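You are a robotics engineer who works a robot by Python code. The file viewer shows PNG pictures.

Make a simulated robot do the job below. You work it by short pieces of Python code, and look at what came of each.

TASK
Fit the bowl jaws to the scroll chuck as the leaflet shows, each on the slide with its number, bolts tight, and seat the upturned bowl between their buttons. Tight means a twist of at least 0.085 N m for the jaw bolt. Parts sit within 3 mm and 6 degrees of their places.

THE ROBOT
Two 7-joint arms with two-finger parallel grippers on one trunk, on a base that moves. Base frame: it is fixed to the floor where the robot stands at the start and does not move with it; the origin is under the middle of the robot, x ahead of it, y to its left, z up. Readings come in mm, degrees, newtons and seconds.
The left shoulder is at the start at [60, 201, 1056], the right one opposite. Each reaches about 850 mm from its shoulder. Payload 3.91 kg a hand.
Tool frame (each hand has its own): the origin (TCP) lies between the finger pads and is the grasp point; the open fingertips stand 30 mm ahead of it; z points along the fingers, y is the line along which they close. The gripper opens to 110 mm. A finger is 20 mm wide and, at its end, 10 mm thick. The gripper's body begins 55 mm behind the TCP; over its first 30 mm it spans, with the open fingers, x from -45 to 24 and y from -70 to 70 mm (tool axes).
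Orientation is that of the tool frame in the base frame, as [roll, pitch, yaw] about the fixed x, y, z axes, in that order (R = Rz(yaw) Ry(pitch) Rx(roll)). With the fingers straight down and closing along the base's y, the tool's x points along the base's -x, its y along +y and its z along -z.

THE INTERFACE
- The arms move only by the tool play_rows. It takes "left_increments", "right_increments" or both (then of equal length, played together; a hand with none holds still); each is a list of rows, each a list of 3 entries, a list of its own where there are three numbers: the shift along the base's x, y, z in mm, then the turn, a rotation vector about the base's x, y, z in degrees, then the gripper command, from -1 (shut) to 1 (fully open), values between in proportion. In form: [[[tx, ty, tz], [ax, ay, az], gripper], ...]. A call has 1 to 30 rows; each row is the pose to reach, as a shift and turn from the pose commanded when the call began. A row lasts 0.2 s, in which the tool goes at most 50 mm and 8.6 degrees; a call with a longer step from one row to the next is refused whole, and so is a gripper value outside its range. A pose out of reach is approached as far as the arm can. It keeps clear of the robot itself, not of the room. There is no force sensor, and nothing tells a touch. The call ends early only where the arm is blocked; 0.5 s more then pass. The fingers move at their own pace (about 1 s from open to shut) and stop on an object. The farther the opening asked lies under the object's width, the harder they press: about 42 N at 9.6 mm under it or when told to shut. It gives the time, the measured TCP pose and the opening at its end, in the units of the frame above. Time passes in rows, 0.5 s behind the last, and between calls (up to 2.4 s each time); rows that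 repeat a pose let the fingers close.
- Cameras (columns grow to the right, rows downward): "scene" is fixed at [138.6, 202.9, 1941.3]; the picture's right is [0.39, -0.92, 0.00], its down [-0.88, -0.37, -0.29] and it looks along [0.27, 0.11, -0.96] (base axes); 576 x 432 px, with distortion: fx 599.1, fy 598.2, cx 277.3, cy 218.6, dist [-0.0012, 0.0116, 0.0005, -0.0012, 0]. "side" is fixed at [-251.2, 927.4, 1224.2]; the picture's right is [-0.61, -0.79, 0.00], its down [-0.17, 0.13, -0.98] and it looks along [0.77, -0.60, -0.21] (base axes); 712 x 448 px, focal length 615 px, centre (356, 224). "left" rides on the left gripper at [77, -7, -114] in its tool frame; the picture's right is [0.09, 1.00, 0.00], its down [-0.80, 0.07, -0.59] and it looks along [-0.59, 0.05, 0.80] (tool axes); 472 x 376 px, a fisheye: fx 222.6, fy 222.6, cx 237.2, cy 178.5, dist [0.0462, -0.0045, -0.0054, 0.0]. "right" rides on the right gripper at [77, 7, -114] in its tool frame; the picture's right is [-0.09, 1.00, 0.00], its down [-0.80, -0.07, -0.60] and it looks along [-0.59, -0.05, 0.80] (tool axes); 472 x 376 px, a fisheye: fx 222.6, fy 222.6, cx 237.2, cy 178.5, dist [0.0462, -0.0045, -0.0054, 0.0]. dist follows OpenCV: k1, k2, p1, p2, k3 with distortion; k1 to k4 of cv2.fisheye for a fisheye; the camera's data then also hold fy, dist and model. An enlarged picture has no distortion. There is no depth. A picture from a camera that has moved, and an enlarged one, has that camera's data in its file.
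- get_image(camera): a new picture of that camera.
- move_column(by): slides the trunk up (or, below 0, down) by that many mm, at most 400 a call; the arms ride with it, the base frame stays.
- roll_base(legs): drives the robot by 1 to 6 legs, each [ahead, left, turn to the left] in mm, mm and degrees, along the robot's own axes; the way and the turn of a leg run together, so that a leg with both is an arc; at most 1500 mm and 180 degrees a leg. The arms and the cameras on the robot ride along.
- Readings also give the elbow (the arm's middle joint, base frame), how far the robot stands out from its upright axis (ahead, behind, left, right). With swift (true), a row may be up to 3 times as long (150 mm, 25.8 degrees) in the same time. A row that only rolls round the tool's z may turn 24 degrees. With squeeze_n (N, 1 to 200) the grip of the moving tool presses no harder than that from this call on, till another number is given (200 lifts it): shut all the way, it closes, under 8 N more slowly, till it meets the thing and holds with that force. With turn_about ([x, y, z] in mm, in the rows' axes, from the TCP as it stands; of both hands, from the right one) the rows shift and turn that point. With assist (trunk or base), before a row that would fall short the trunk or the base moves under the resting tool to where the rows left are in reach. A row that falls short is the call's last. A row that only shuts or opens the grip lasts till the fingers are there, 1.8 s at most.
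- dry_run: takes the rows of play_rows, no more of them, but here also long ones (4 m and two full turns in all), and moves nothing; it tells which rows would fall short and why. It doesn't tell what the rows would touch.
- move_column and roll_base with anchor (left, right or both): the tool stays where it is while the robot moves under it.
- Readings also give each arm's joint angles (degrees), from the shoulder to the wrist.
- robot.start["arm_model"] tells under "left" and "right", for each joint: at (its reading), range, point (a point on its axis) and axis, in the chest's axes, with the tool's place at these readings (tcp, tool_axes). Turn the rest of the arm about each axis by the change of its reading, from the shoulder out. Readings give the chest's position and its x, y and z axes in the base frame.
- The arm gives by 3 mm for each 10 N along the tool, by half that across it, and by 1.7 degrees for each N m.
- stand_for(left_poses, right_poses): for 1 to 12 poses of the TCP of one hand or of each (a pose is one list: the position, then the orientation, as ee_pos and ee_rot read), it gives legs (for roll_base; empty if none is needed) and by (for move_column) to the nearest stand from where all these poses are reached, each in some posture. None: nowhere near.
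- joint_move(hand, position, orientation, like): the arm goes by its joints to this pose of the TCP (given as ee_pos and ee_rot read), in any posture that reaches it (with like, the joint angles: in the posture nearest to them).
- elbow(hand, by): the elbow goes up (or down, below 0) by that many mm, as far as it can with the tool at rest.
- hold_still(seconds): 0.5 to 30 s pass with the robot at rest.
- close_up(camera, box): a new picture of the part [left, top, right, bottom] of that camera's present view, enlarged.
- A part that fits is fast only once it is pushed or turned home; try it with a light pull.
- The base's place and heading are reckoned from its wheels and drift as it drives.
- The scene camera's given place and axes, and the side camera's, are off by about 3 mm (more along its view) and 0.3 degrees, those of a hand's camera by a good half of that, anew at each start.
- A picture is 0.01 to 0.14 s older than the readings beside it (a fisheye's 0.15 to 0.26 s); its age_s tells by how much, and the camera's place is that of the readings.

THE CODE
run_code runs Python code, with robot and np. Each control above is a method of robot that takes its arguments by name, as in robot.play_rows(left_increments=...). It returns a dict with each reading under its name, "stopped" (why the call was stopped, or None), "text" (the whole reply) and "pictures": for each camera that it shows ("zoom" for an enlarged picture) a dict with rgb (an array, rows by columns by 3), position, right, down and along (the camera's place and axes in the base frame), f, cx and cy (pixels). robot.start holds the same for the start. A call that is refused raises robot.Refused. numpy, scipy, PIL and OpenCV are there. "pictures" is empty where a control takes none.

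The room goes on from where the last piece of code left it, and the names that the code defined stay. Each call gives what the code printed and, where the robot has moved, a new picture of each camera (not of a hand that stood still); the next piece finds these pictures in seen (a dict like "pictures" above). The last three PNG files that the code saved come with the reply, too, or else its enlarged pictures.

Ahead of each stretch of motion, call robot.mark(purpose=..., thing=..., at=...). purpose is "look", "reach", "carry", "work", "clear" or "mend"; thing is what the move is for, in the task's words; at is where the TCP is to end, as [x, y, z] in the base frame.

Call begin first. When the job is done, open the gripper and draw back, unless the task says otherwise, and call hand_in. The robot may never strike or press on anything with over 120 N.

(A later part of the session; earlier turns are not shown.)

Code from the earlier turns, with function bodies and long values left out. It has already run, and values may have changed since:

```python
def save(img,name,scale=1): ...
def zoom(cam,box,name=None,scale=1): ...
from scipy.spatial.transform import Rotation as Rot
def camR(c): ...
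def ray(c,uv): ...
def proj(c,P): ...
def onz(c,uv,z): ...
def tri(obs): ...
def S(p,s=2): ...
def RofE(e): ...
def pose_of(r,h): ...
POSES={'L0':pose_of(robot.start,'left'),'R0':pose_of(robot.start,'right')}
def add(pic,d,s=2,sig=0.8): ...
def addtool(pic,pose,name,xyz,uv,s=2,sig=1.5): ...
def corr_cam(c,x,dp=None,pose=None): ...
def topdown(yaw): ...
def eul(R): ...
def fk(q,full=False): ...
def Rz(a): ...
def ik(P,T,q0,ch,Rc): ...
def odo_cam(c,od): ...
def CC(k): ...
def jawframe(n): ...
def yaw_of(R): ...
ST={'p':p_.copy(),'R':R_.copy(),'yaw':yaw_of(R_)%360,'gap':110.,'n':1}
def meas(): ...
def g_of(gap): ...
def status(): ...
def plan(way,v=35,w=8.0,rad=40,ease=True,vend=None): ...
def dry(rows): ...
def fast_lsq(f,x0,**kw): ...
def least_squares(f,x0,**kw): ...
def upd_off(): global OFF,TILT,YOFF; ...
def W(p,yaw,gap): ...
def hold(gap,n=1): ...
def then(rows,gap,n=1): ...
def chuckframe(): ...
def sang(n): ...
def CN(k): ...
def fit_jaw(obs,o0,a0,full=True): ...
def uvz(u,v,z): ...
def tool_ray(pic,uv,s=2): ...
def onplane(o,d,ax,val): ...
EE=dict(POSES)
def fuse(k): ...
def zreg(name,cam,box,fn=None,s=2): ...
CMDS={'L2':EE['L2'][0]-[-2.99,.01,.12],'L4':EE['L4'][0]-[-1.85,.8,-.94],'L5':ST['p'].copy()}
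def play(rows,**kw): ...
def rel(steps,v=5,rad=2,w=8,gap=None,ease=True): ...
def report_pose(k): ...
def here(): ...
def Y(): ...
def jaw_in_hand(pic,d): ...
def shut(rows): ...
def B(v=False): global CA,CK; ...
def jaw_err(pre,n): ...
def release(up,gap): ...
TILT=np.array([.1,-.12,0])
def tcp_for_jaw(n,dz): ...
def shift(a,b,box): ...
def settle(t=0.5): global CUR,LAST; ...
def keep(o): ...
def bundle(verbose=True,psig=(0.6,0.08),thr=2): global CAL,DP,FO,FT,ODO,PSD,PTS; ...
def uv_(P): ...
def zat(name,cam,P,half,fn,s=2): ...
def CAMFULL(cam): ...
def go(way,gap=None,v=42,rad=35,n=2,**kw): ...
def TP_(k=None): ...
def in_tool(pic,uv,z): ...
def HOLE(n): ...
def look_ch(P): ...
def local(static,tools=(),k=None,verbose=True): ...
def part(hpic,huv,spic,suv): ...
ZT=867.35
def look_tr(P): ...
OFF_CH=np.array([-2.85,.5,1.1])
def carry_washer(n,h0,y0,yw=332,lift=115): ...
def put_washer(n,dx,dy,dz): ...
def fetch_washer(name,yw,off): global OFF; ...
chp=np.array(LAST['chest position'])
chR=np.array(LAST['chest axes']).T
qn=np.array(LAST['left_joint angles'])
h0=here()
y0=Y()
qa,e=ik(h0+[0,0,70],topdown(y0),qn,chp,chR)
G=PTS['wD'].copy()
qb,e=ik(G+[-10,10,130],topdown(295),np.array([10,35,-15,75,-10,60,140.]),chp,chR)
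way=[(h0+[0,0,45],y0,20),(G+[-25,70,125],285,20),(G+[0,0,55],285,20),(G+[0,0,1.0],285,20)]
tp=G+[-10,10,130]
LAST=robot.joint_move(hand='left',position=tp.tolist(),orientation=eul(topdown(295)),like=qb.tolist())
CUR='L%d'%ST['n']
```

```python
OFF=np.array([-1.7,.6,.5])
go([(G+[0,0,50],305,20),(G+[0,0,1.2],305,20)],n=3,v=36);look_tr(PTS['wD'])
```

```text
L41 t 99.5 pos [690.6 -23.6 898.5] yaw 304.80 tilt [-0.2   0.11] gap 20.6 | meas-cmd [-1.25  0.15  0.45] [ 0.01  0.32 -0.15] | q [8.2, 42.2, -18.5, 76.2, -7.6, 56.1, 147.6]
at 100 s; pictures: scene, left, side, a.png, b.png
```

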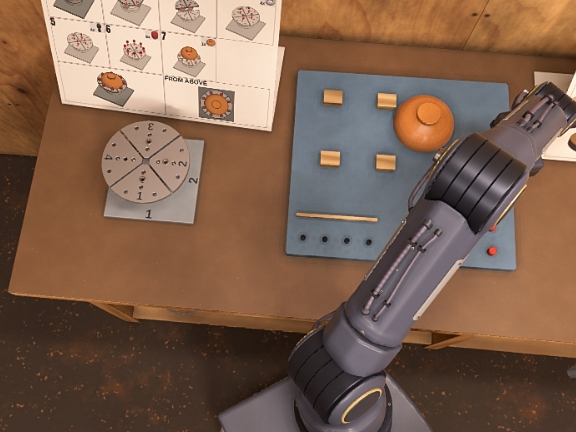

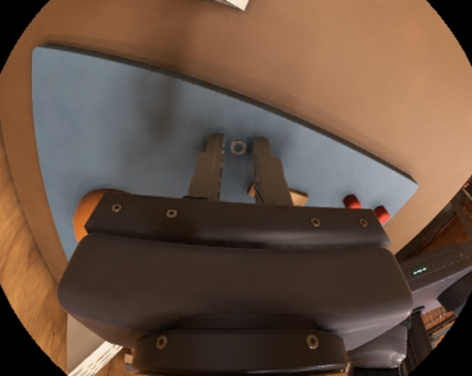

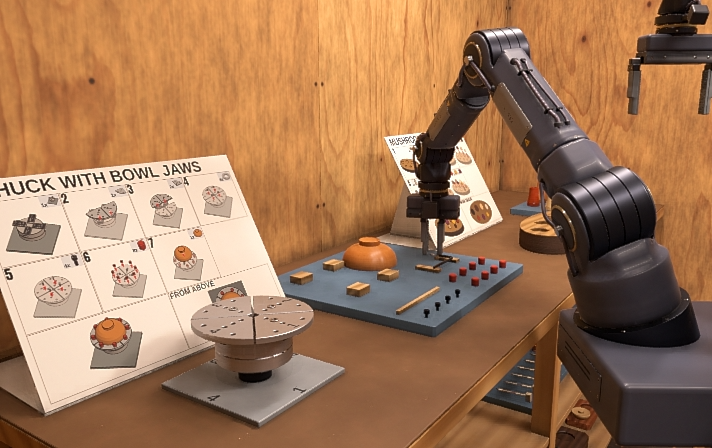

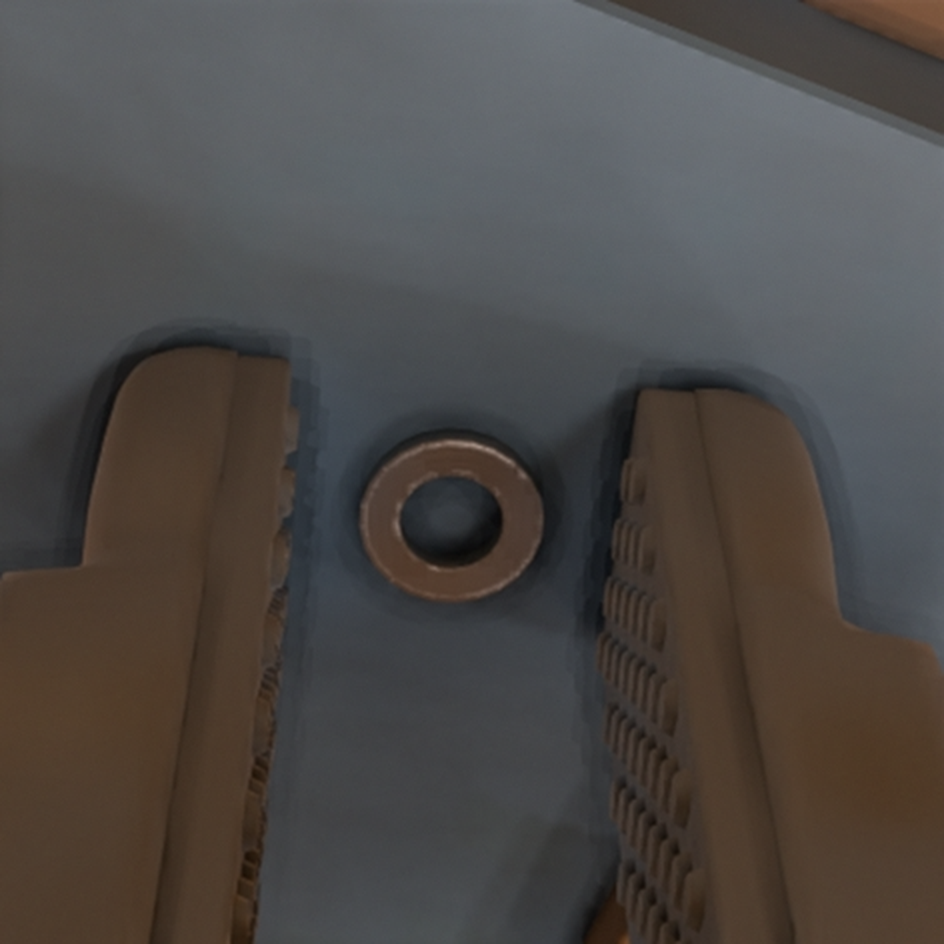

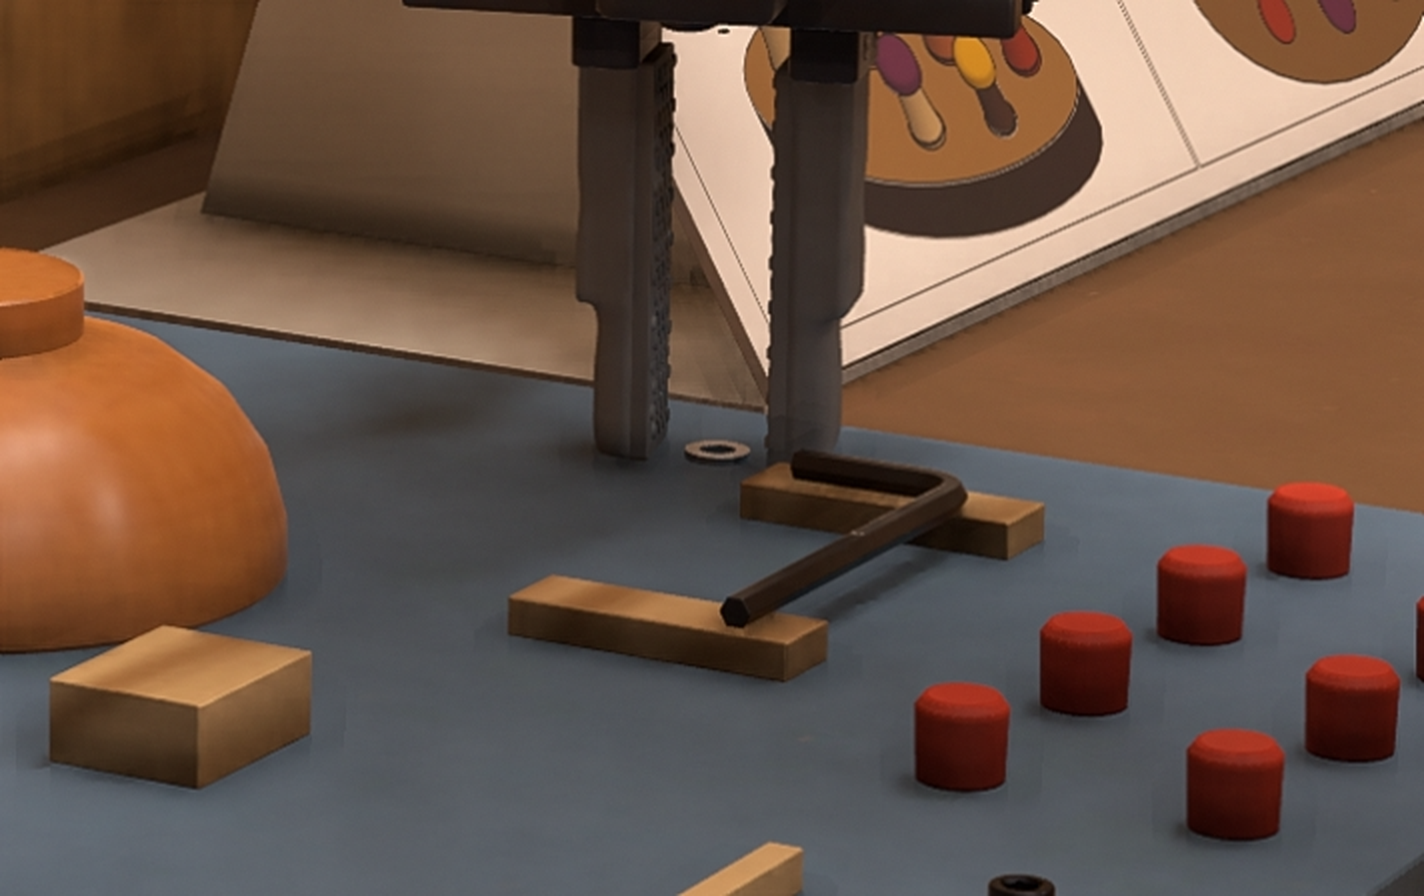

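```python
local([('L41_w',{'wD':(451,521)})],tools=[('sd_L41',(-9.72,-11.2,29.97),(648,460))])
p,R=TP_();w=R.T@(PTS['wD']-p);print('washer top in tool',w,'tip z over tray',p[2]-29.97-ZT)
dz=p[2]-29.97-ZT+0.4
rows=rel([(R@[0,w[1],0]+[0,0,-dz],0)],v=1.5,ease=False,gap=20)
play(then(then(rows,20,1),0,1),squeeze_n=12)
look_tr(PTS['wD'])
```

```text
pose fit max px 0.07192860121961075 [ 0.2  -0.75 -0.62 -0.01 -0.   -0.  ]
L41 true [690.43 -23.6  898.29] true-cmd [-1.42  0.16  0.24] true-ee [-0.17  0.   -0.21]
washer top in tool [-0.44 -0.1  29.52] tip z over tray 0.9732750482186248
L42 t 101.3 pos [690.2 -21.7 898.1] yaw 305.10 tilt [-0.06  0.08] gap 10.7 | meas-cmd [-1.74  1.99  1.42] [-0.02  0.18  0.15] | q [8.0, 42.2, -18.7, 76.3, -7.6, 55.7, 148.1]
at 101 s; pictures: scene, left, side, a.png, b.png
```

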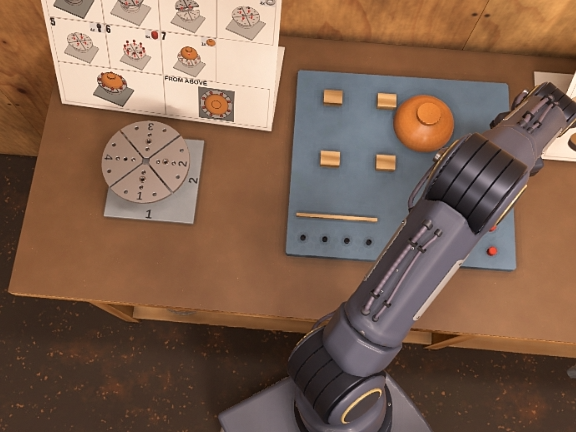

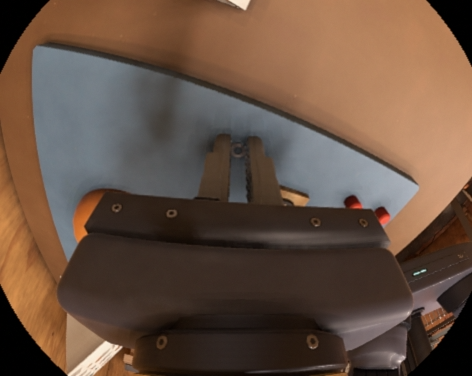

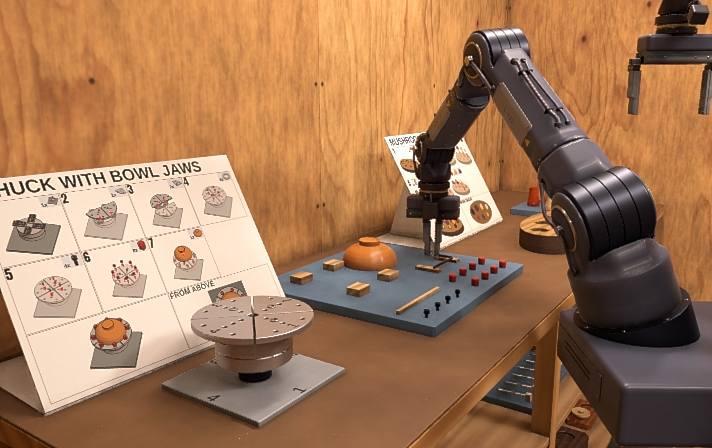

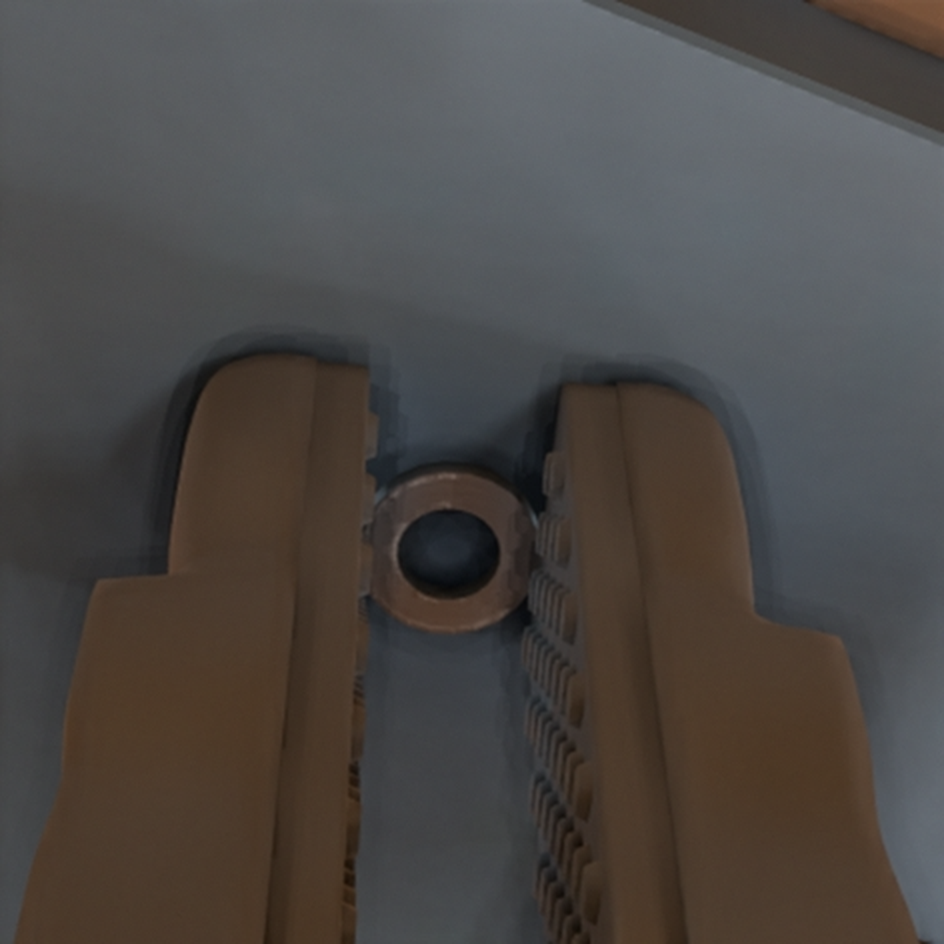

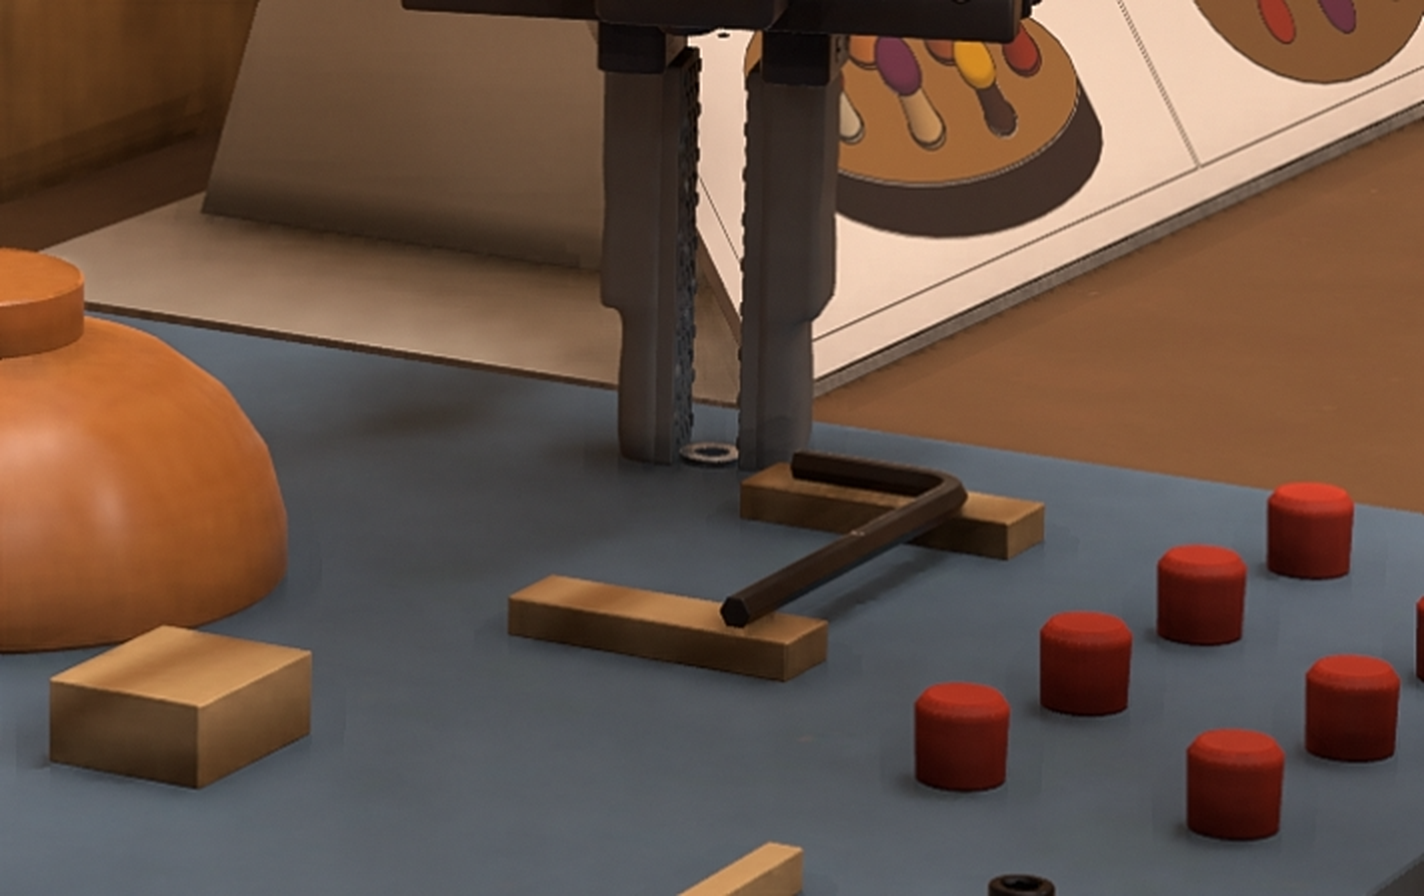

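```python
WH=in_tool('L42_w',(449,554),28.9);print(WH)
OFF=np.array([-1.4,.2,.3]);h0=here();y0=Y();OFF_CH=np.array([-2.55,.8,.9]);OFF=OFF_CH.copy()
yw=332;P=HOLE(4)+[0,0,1.6+3]-topdown(yw)@WH
robot.mark(purpose="carry",thing="washer",at=(P-[0,0,3]).tolist())
way=[(h0+[-10,10,115],y0,0),(P+[3,-15,45],yw,0),(P,yw,0)]
go(way,gap=0,n=3,rad=50);look_ch(HOLE(4))
```

```text
[-2.55 -0.05 28.9 ]
L43 t 106.9 pos [418.5 604.  975.3] yaw 332.00 tilt [-0.05 -0.09] gap 10.7 | meas-cmd [-2.87  1.26  1.28] [-0.19  0.17  0.05] | q [78.0, 29.3, -49.4, 71.5, 33.7, 72.2, 66.2]
at 107 s; pictures: scene, left, side, a.png, b.png, c.png
```

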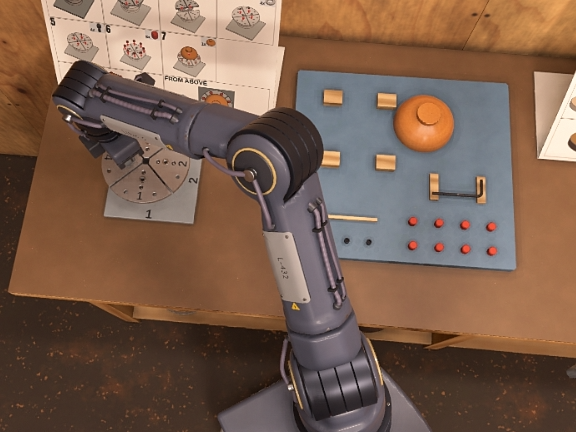

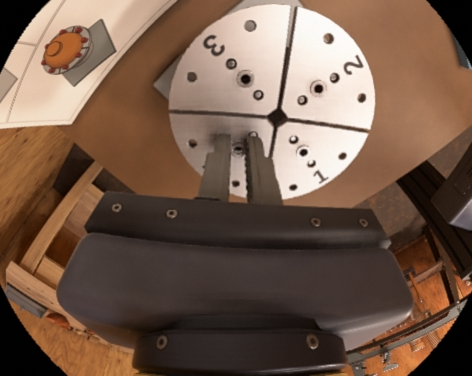

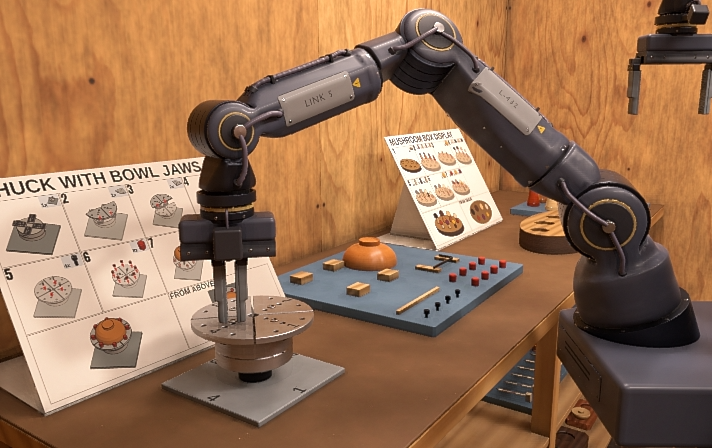

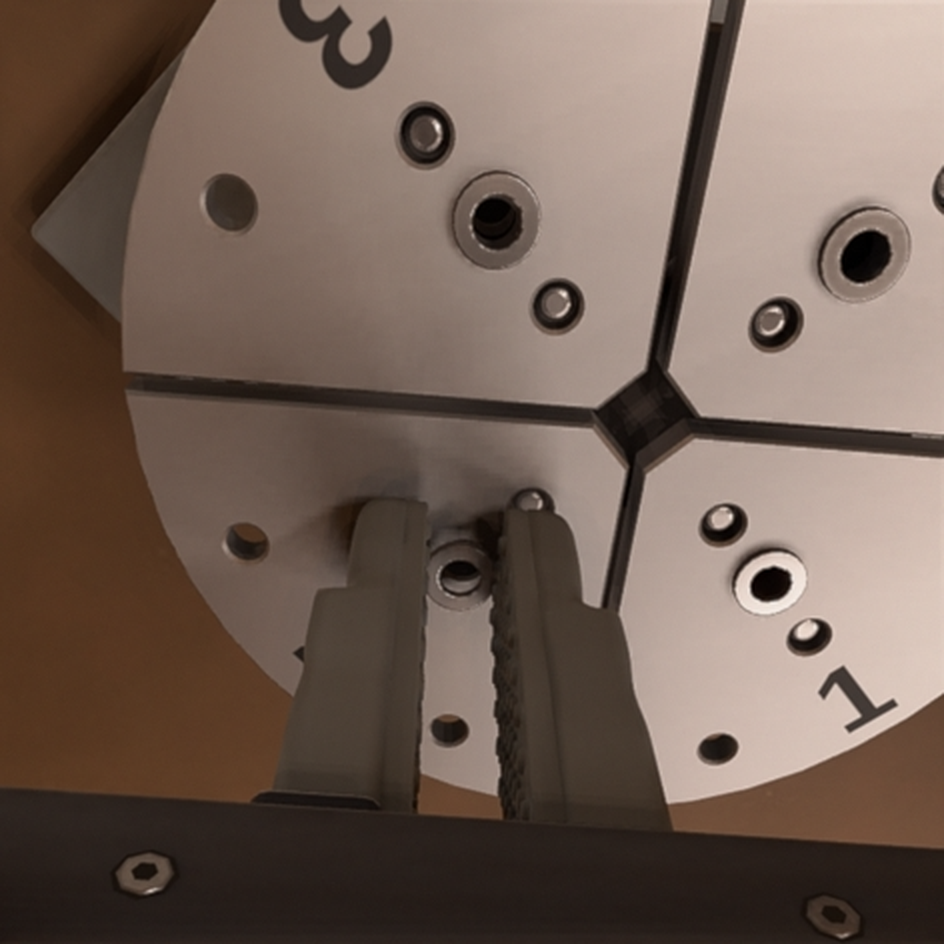

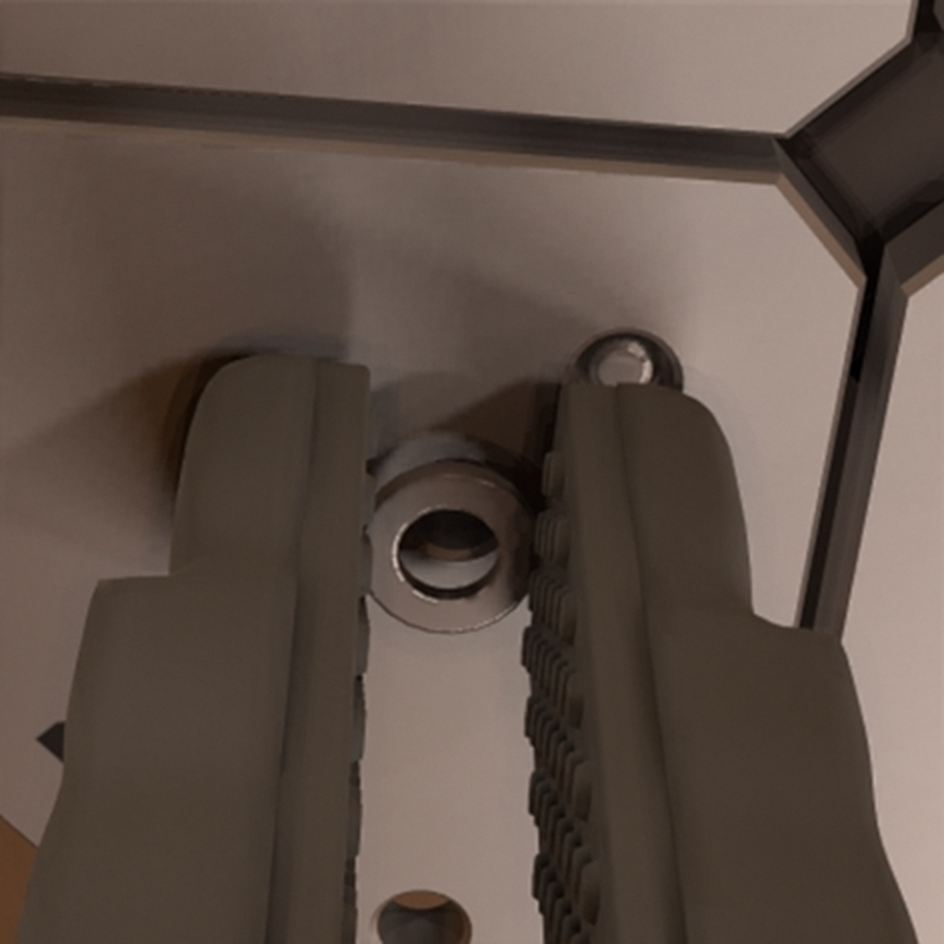

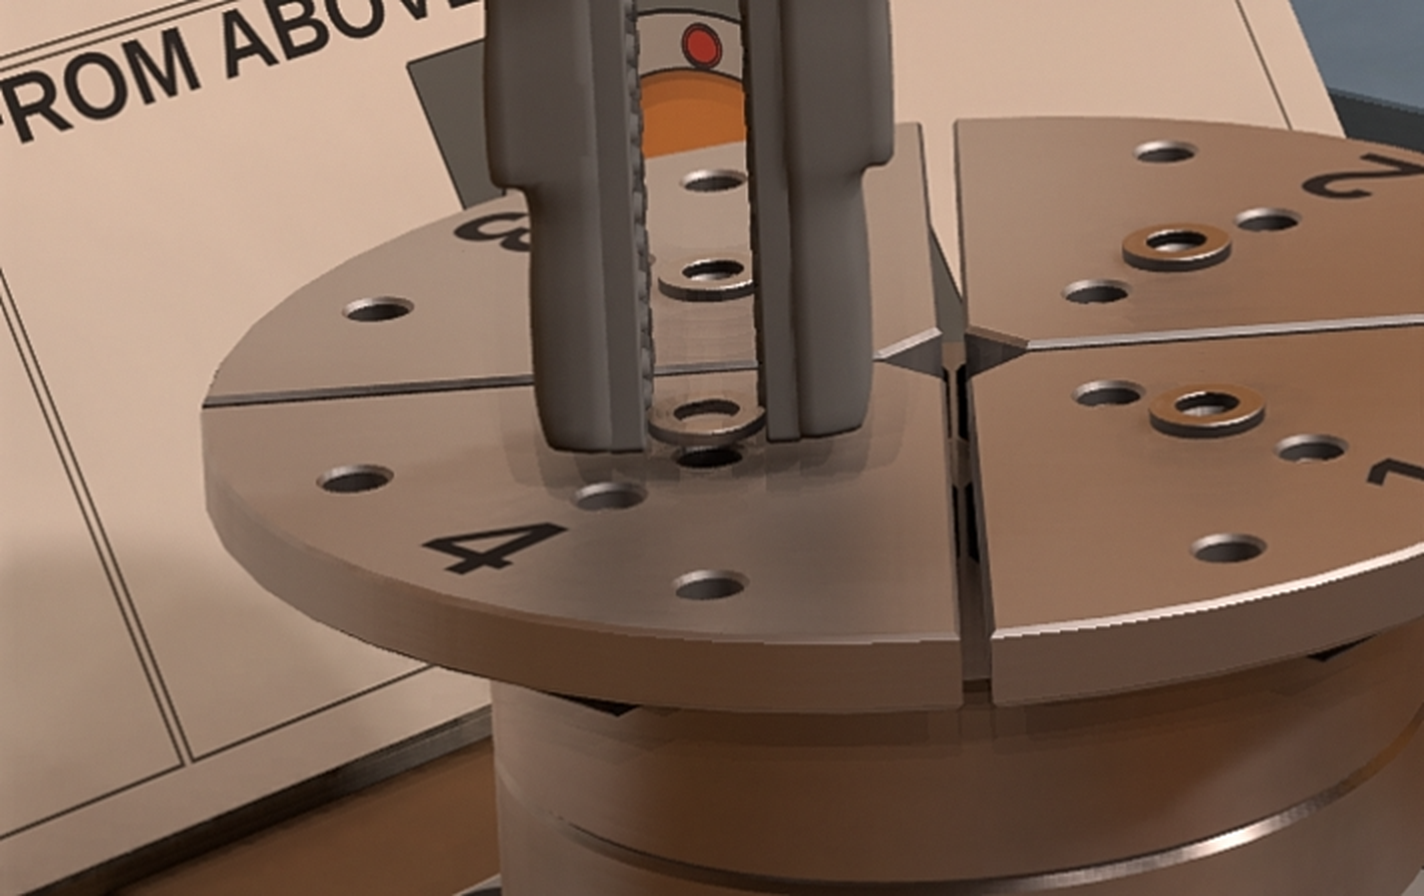

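```python
local([('L43_j',{'J4a':(449,730),'J4b':(246,542),'J2i':(776,324),'J3a':(230,204),'J3o':(426,135),'J3i':(558,306),'J1i':(723,524),'J1o':(809,636),'J1b':(718,748)})])
P=part('L43_w',(448,554),'sd_L43',(707,412));print('offset',P-HOLE(4),'jaw hole',PTS['J4h']-HOLE(4))
for n,a,b in [(1,(770,583),(1207,404)),(2,(865,256),(1177,240)),(3,(496,221),(714,270))]:
    P_,e=tri([(CC('L43_j'),S(a)),(CC('sd_L43'),S(b))]);print(n,P_-HOLE(n),e)
```

```text
pose fit max px 0.4386963728662181 [-0.69  0.5   0.14 -0.02 -0.03  0.01]
L43 true [418.38 604.48 975.3 ] true-cmd [-2.99  1.75  1.28] true-ee [-0.12  0.48 -0.  ]
part [416.03 605.45 946.32] miss [0.33, 0.33] in tool [-2.59  0.22 28.97]
offset [-0.56  0.68  4.9 ] jaw hole [ 0.26 -0.04 -0.03]
1 [ 0.41 -0.17  1.49] [0.07, 0.07]
2 [0.57 0.11 1.59] [0.09, 0.09]
3 [ 0.72 -0.51  1.52] [0.19, 0.19]
at 107 s; pictures: none, as the robot has not moved
```

```python
put_washer(4,.6,-.6,3.1)
```

```text
L44 t 108.8 pos [419.4 604.7 972.3] yaw 332.00 tilt [-0.05 -0.09] gap 19.7 | meas-cmd [-2.57  2.56  1.38] [-0.19  0.17  0.05] | q [78.0, 29.6, -49.3, 71.6, 33.8, 71.9, 66.2]
at 109 s; pictures: scene, left, side, b.png, c.png
```

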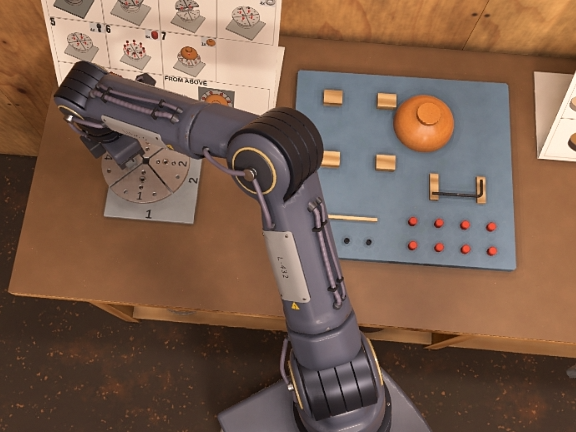

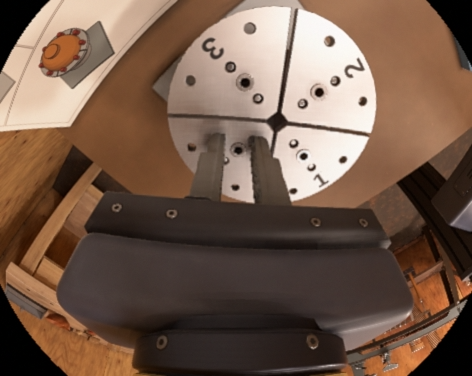

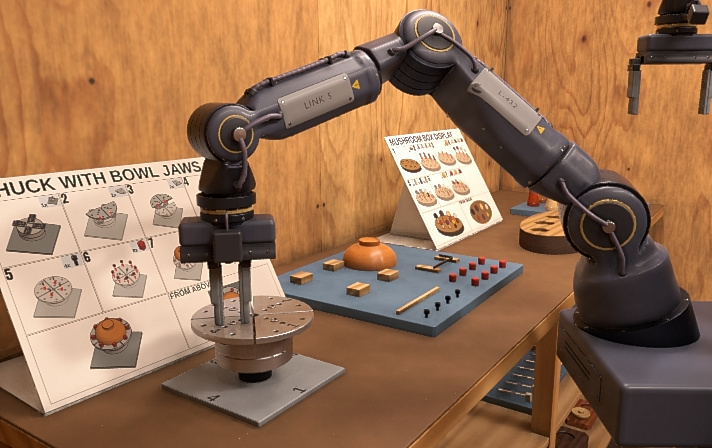

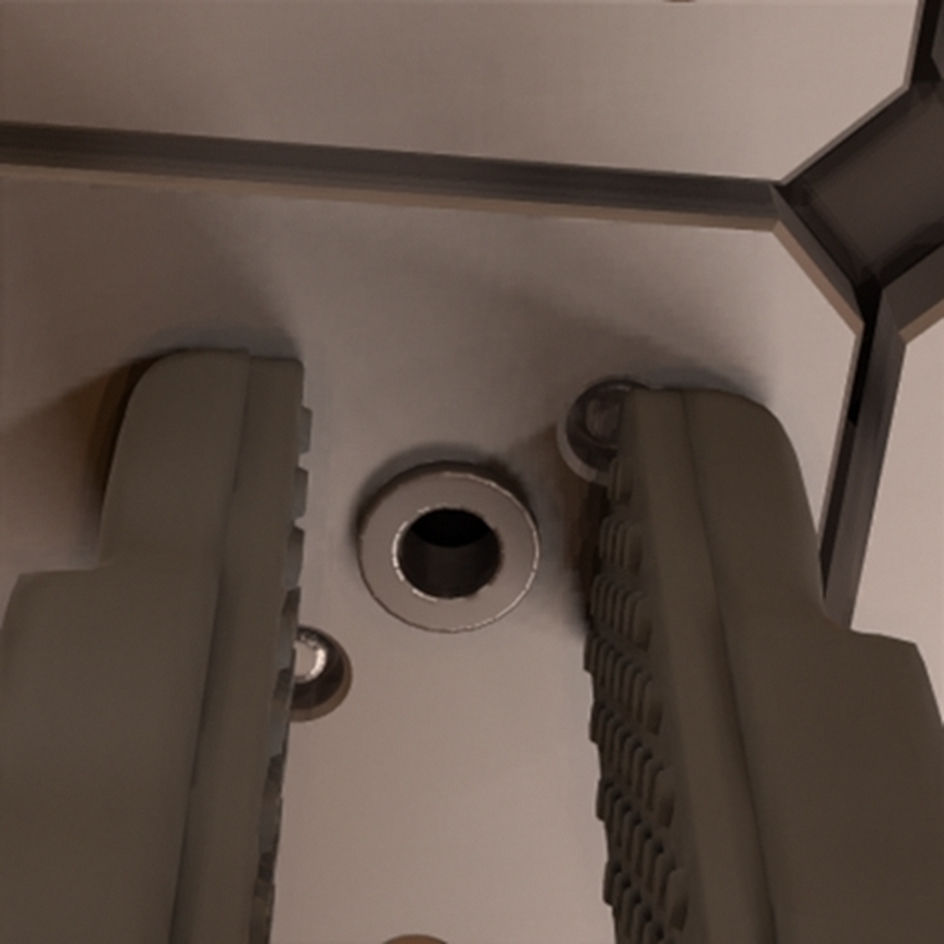

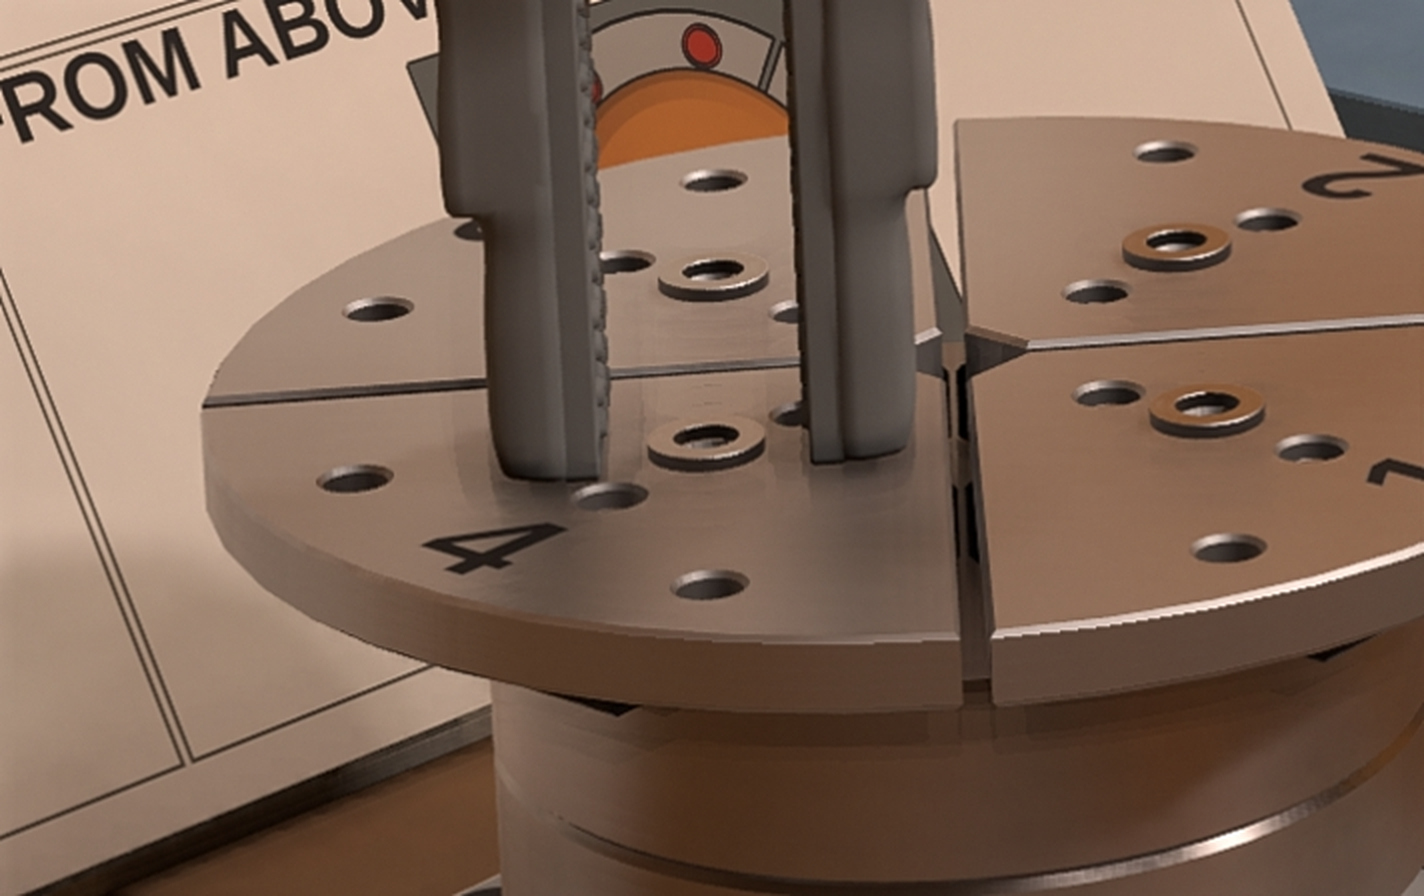

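```python
def fetch_bolt(name,off,yw=317,lift=45,g0=20):
    global OFF
    OFF=OFF_CH.copy();h0=here();y0=Y();OFF=np.array(off,float)
    G=PTS[name]+[0,0,25.4]
    way=[(h0+[0,0,lift],y0,g0),(G+[-5,60,115],yw,20),(G+[0,0,45],yw,20),(G,yw,20)]
    robot.mark(purpose="reach",thing="jaw bolt",at=G.tolist())
    go(way,n=3);look_tr(PTS[name])
fetch_bolt('b1',[-1.7,.2,.8])
zreg('sc_'+CUR,'scene',[98,122,194,194],'c.png')
```

```text
L45 t 112.3 pos [420.5 263.8 905.4] yaw 317.10 tilt [-0.07  0.07] gap 19.7 | meas-cmd [-1.01  1.24  0.63] [-0.03  0.19  0.15] | q [42.6, -3.2, -24.7, 133.9, -17.3, 31.7, 123.5]
at 112 s; pictures: scene, left, side, a.png, b.png, c.png
```

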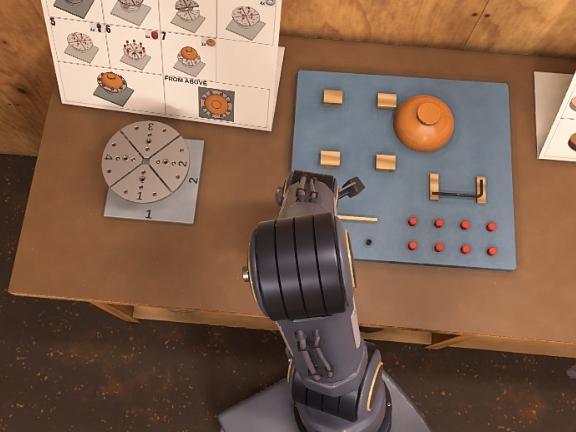

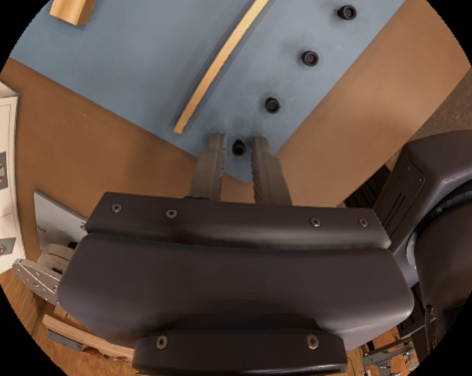

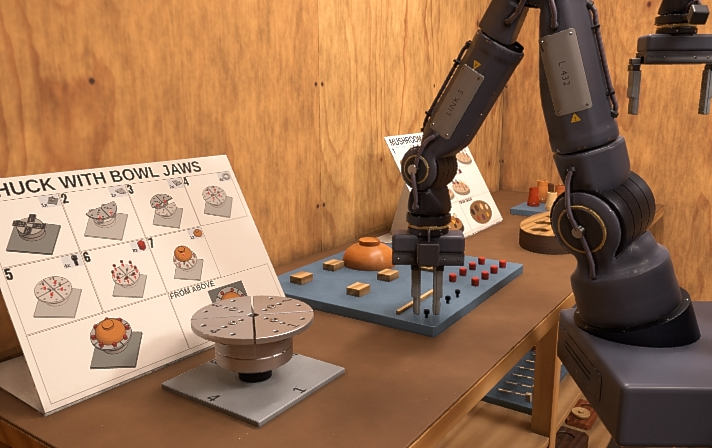

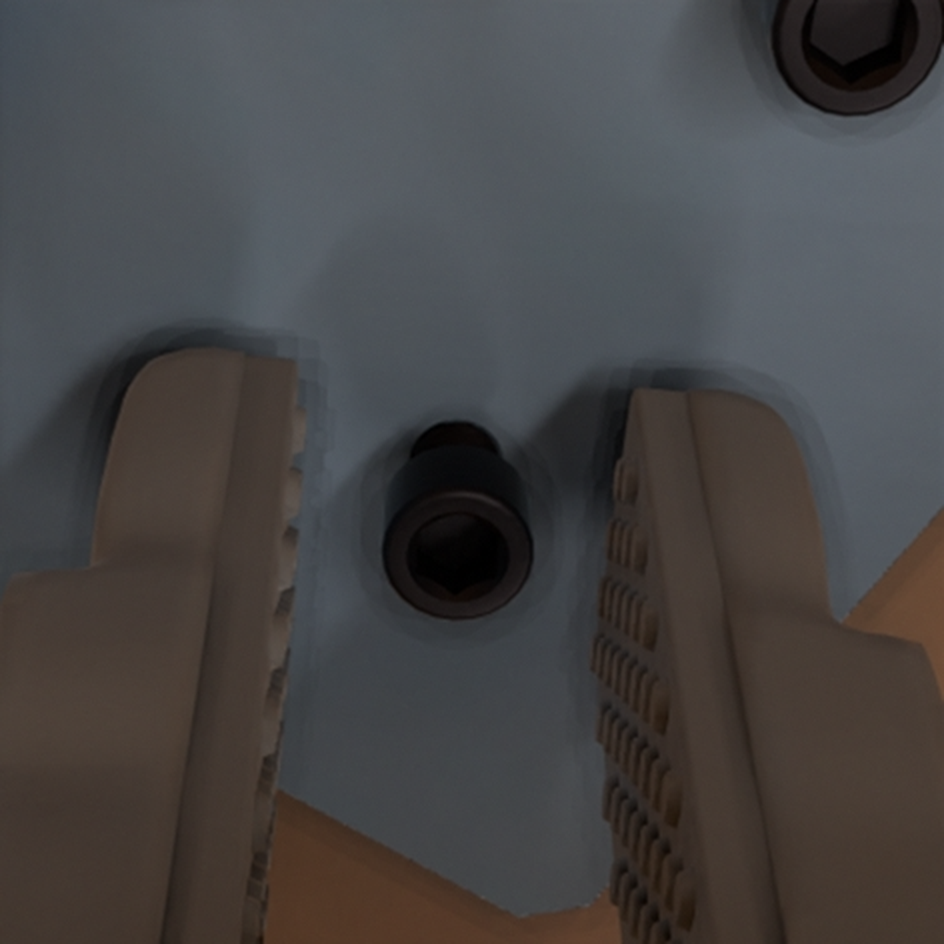

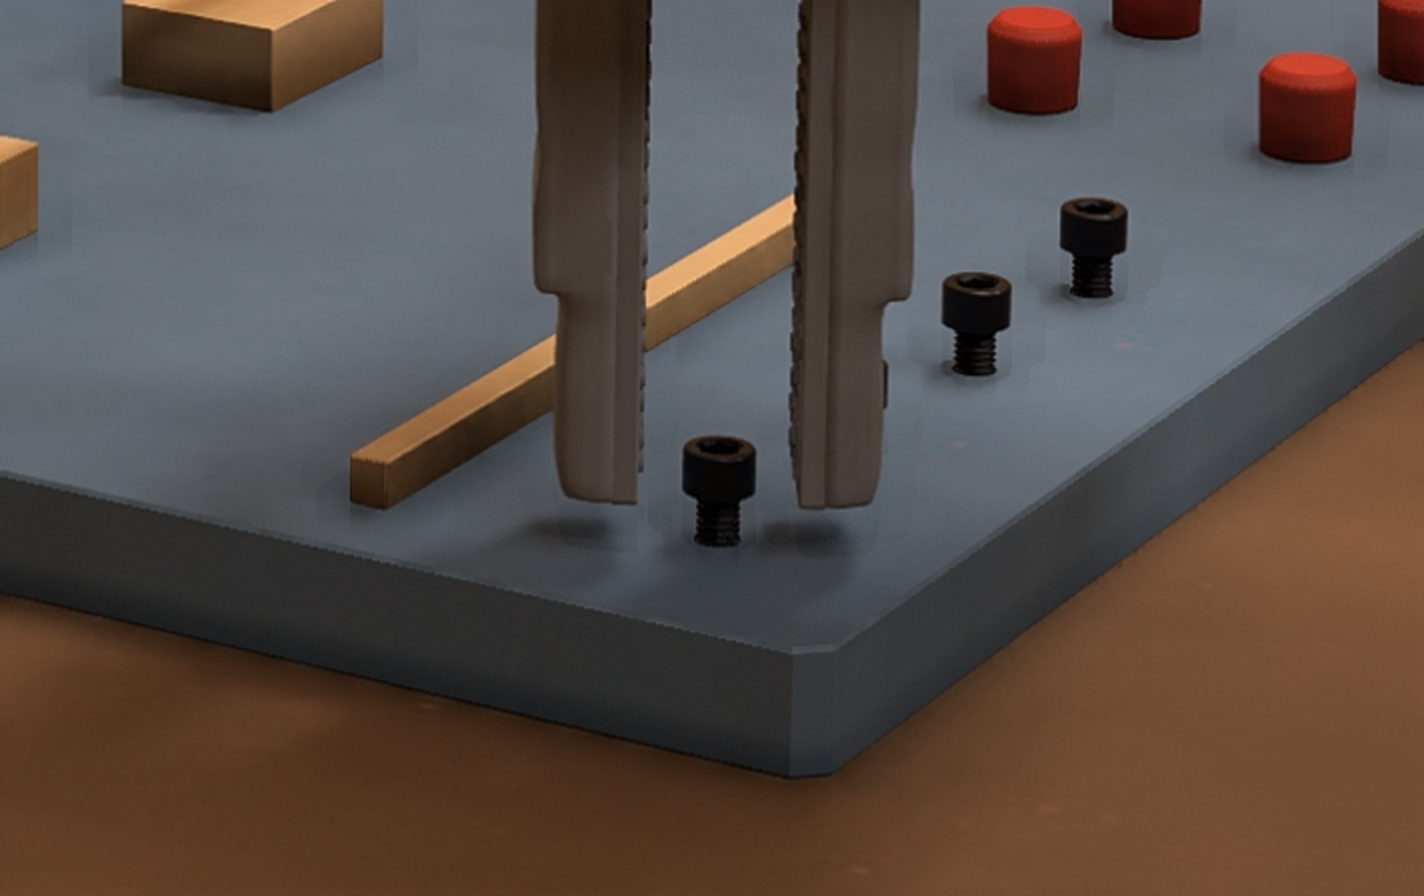

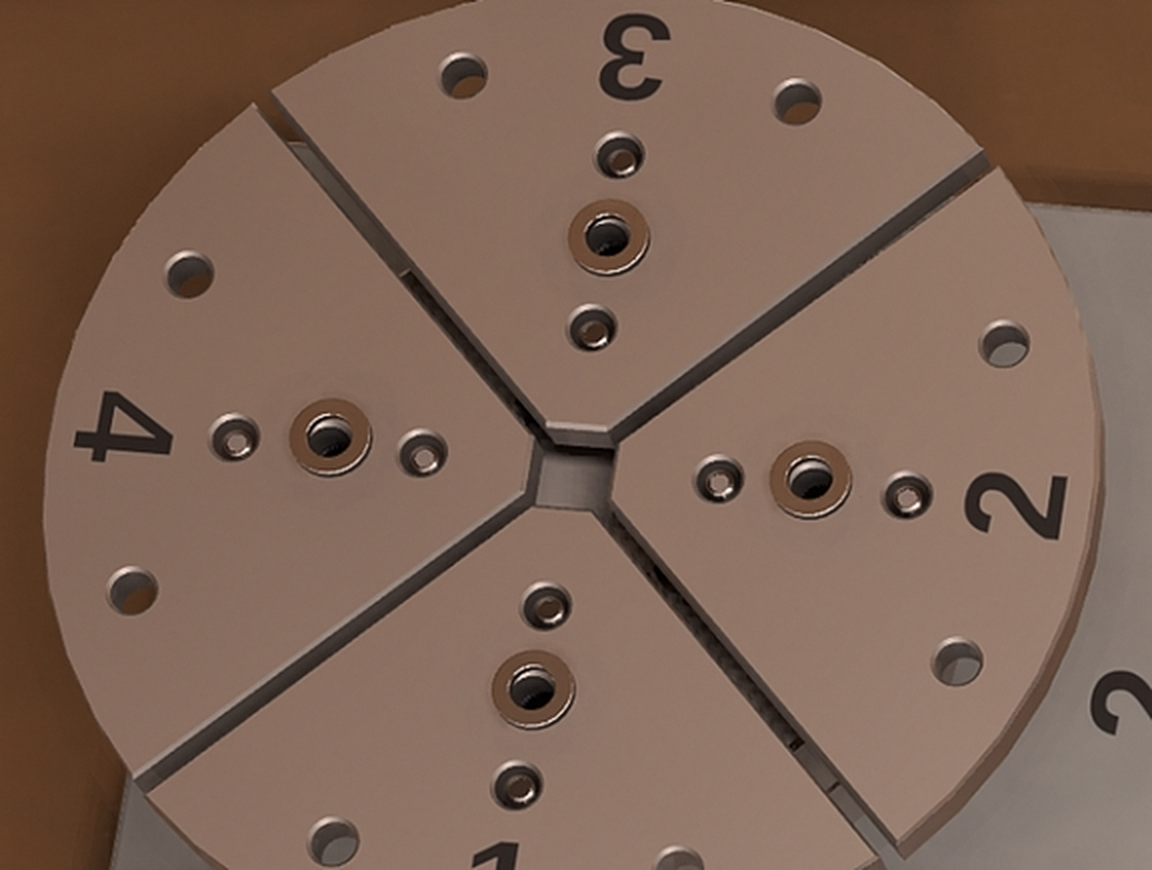

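```python
c=CC('sc_L45');zj=HOLE(1)[2]
WAS={}
for n,uv in {1:(533,688),2:(811,479),3:(608,235),4:(330,436)}.items():
    WAS[n]=onz(c,S(uv),zj+1.6);print(n,WAS[n]-HOLE(n))
for k,uv in {'J1i':(546,605),'J1o':(516,785),'J1b':(333,840),'J2i':(718,478),'J2o':(907,494),'J2a':(1003,343),'J2b':(957,661),'J3i':(591,327),'J3o':(619,155),'J3a':(463,75),'J3b':(797,101),'J4i':(422,453),'J4o':(234,437),'J4a':(132,590),'J4b':(189,274)}.items():
    print(k,onz(c,S(uv),zj)-PTS[k])
local([('L45_w',{'b1':(458,555)})],tools=[('sd_L45',(-9.72,0,29.97),(718,505.5))])
p,R=TP_();w=R.T@(PTS['b1']-p);print('bolt top in tool',w)
```

```text
1 [ 0.53 -0.28  1.6 ]
2 [ 0.51 -0.09  1.6 ]
3 [ 0.69 -0.53  1.6 ]
4 [ 1.16 -0.31  1.6 ]
J1i [ 0.09  0.12 -0.05]
J1o [ 0.04  0.08 -0.03]
J1b [ 0.29  0.   -0.01]
J2i [ 0.2   0.19 -0.01]
J2o [0.23 0.05 0.03]
J2a [-0.02  0.09 -0.01]
J2b [ 0.1  -0.01 -0.03]
J3i [-0.03  0.15  0.03]
J3o [-0.03 -0.05  0.01]
J3a [ 0.04 -0.1   0.02]
J3b [ 0.05 -0.03  0.05]
J4i [-0.02 -0.1   0.01]
J4o [0.03 0.1  0.01]
J4a [ 0.09 -0.03  0.03]
J4b [-0.03 -0.02 -0.01]
pose fit max px 0.16573090219935693 [-0.49 -0.99  0.07 -0.01  0.    0.  ]
L45 true [420.44 262.64 905.31] true-cmd [-1.07  0.09  0.54] true-ee [-0.06 -1.16 -0.09]
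bolt top in tool [-0.47  0.33 25.14]
at 112 s; pictures: none, as the robot has not moved
```

```python
play(hold(0,1),squeeze_n=25)
zreg(CUR+'_w','left',[200,105,280,185],'a.png')
robot.mark(purpose="carry",thing="jaw bolt",at=(HOLE(1)+[0,0,40]).tolist())
play(then(rel([([0,0,22],0)],v=9),0,1))
zreg(CUR+'_w','left',[200,105,280,185],'c.png')
zat('sd_'+CUR,'side',PTS['b1'],59,'b.png')
```

```text
L46 t 113.5 pos [420.5 263.3 905.8] yaw 317.10 tilt [0.14 0.15] gap 8.4 | meas-cmd [-1.01  0.74  1.03] [ 0.05 -0.02  0.15] | q [42.5, -3.5, -24.5, 134.2, -17.8, 31.3, 124.1]
L47 t 114.9 pos [418.7 263.  927.5] yaw 317.10 tilt [0.07 0.07] gap 8.4 | meas-cmd [-2.81  0.44  0.73] [-0.03  0.05  0.15] | q [42.2, -8.2, -23.0, 133.2, -19.2, 37.2, 125.7]
at 115 s; pictures: scene, left, side, a.png, c.png, b.png
```

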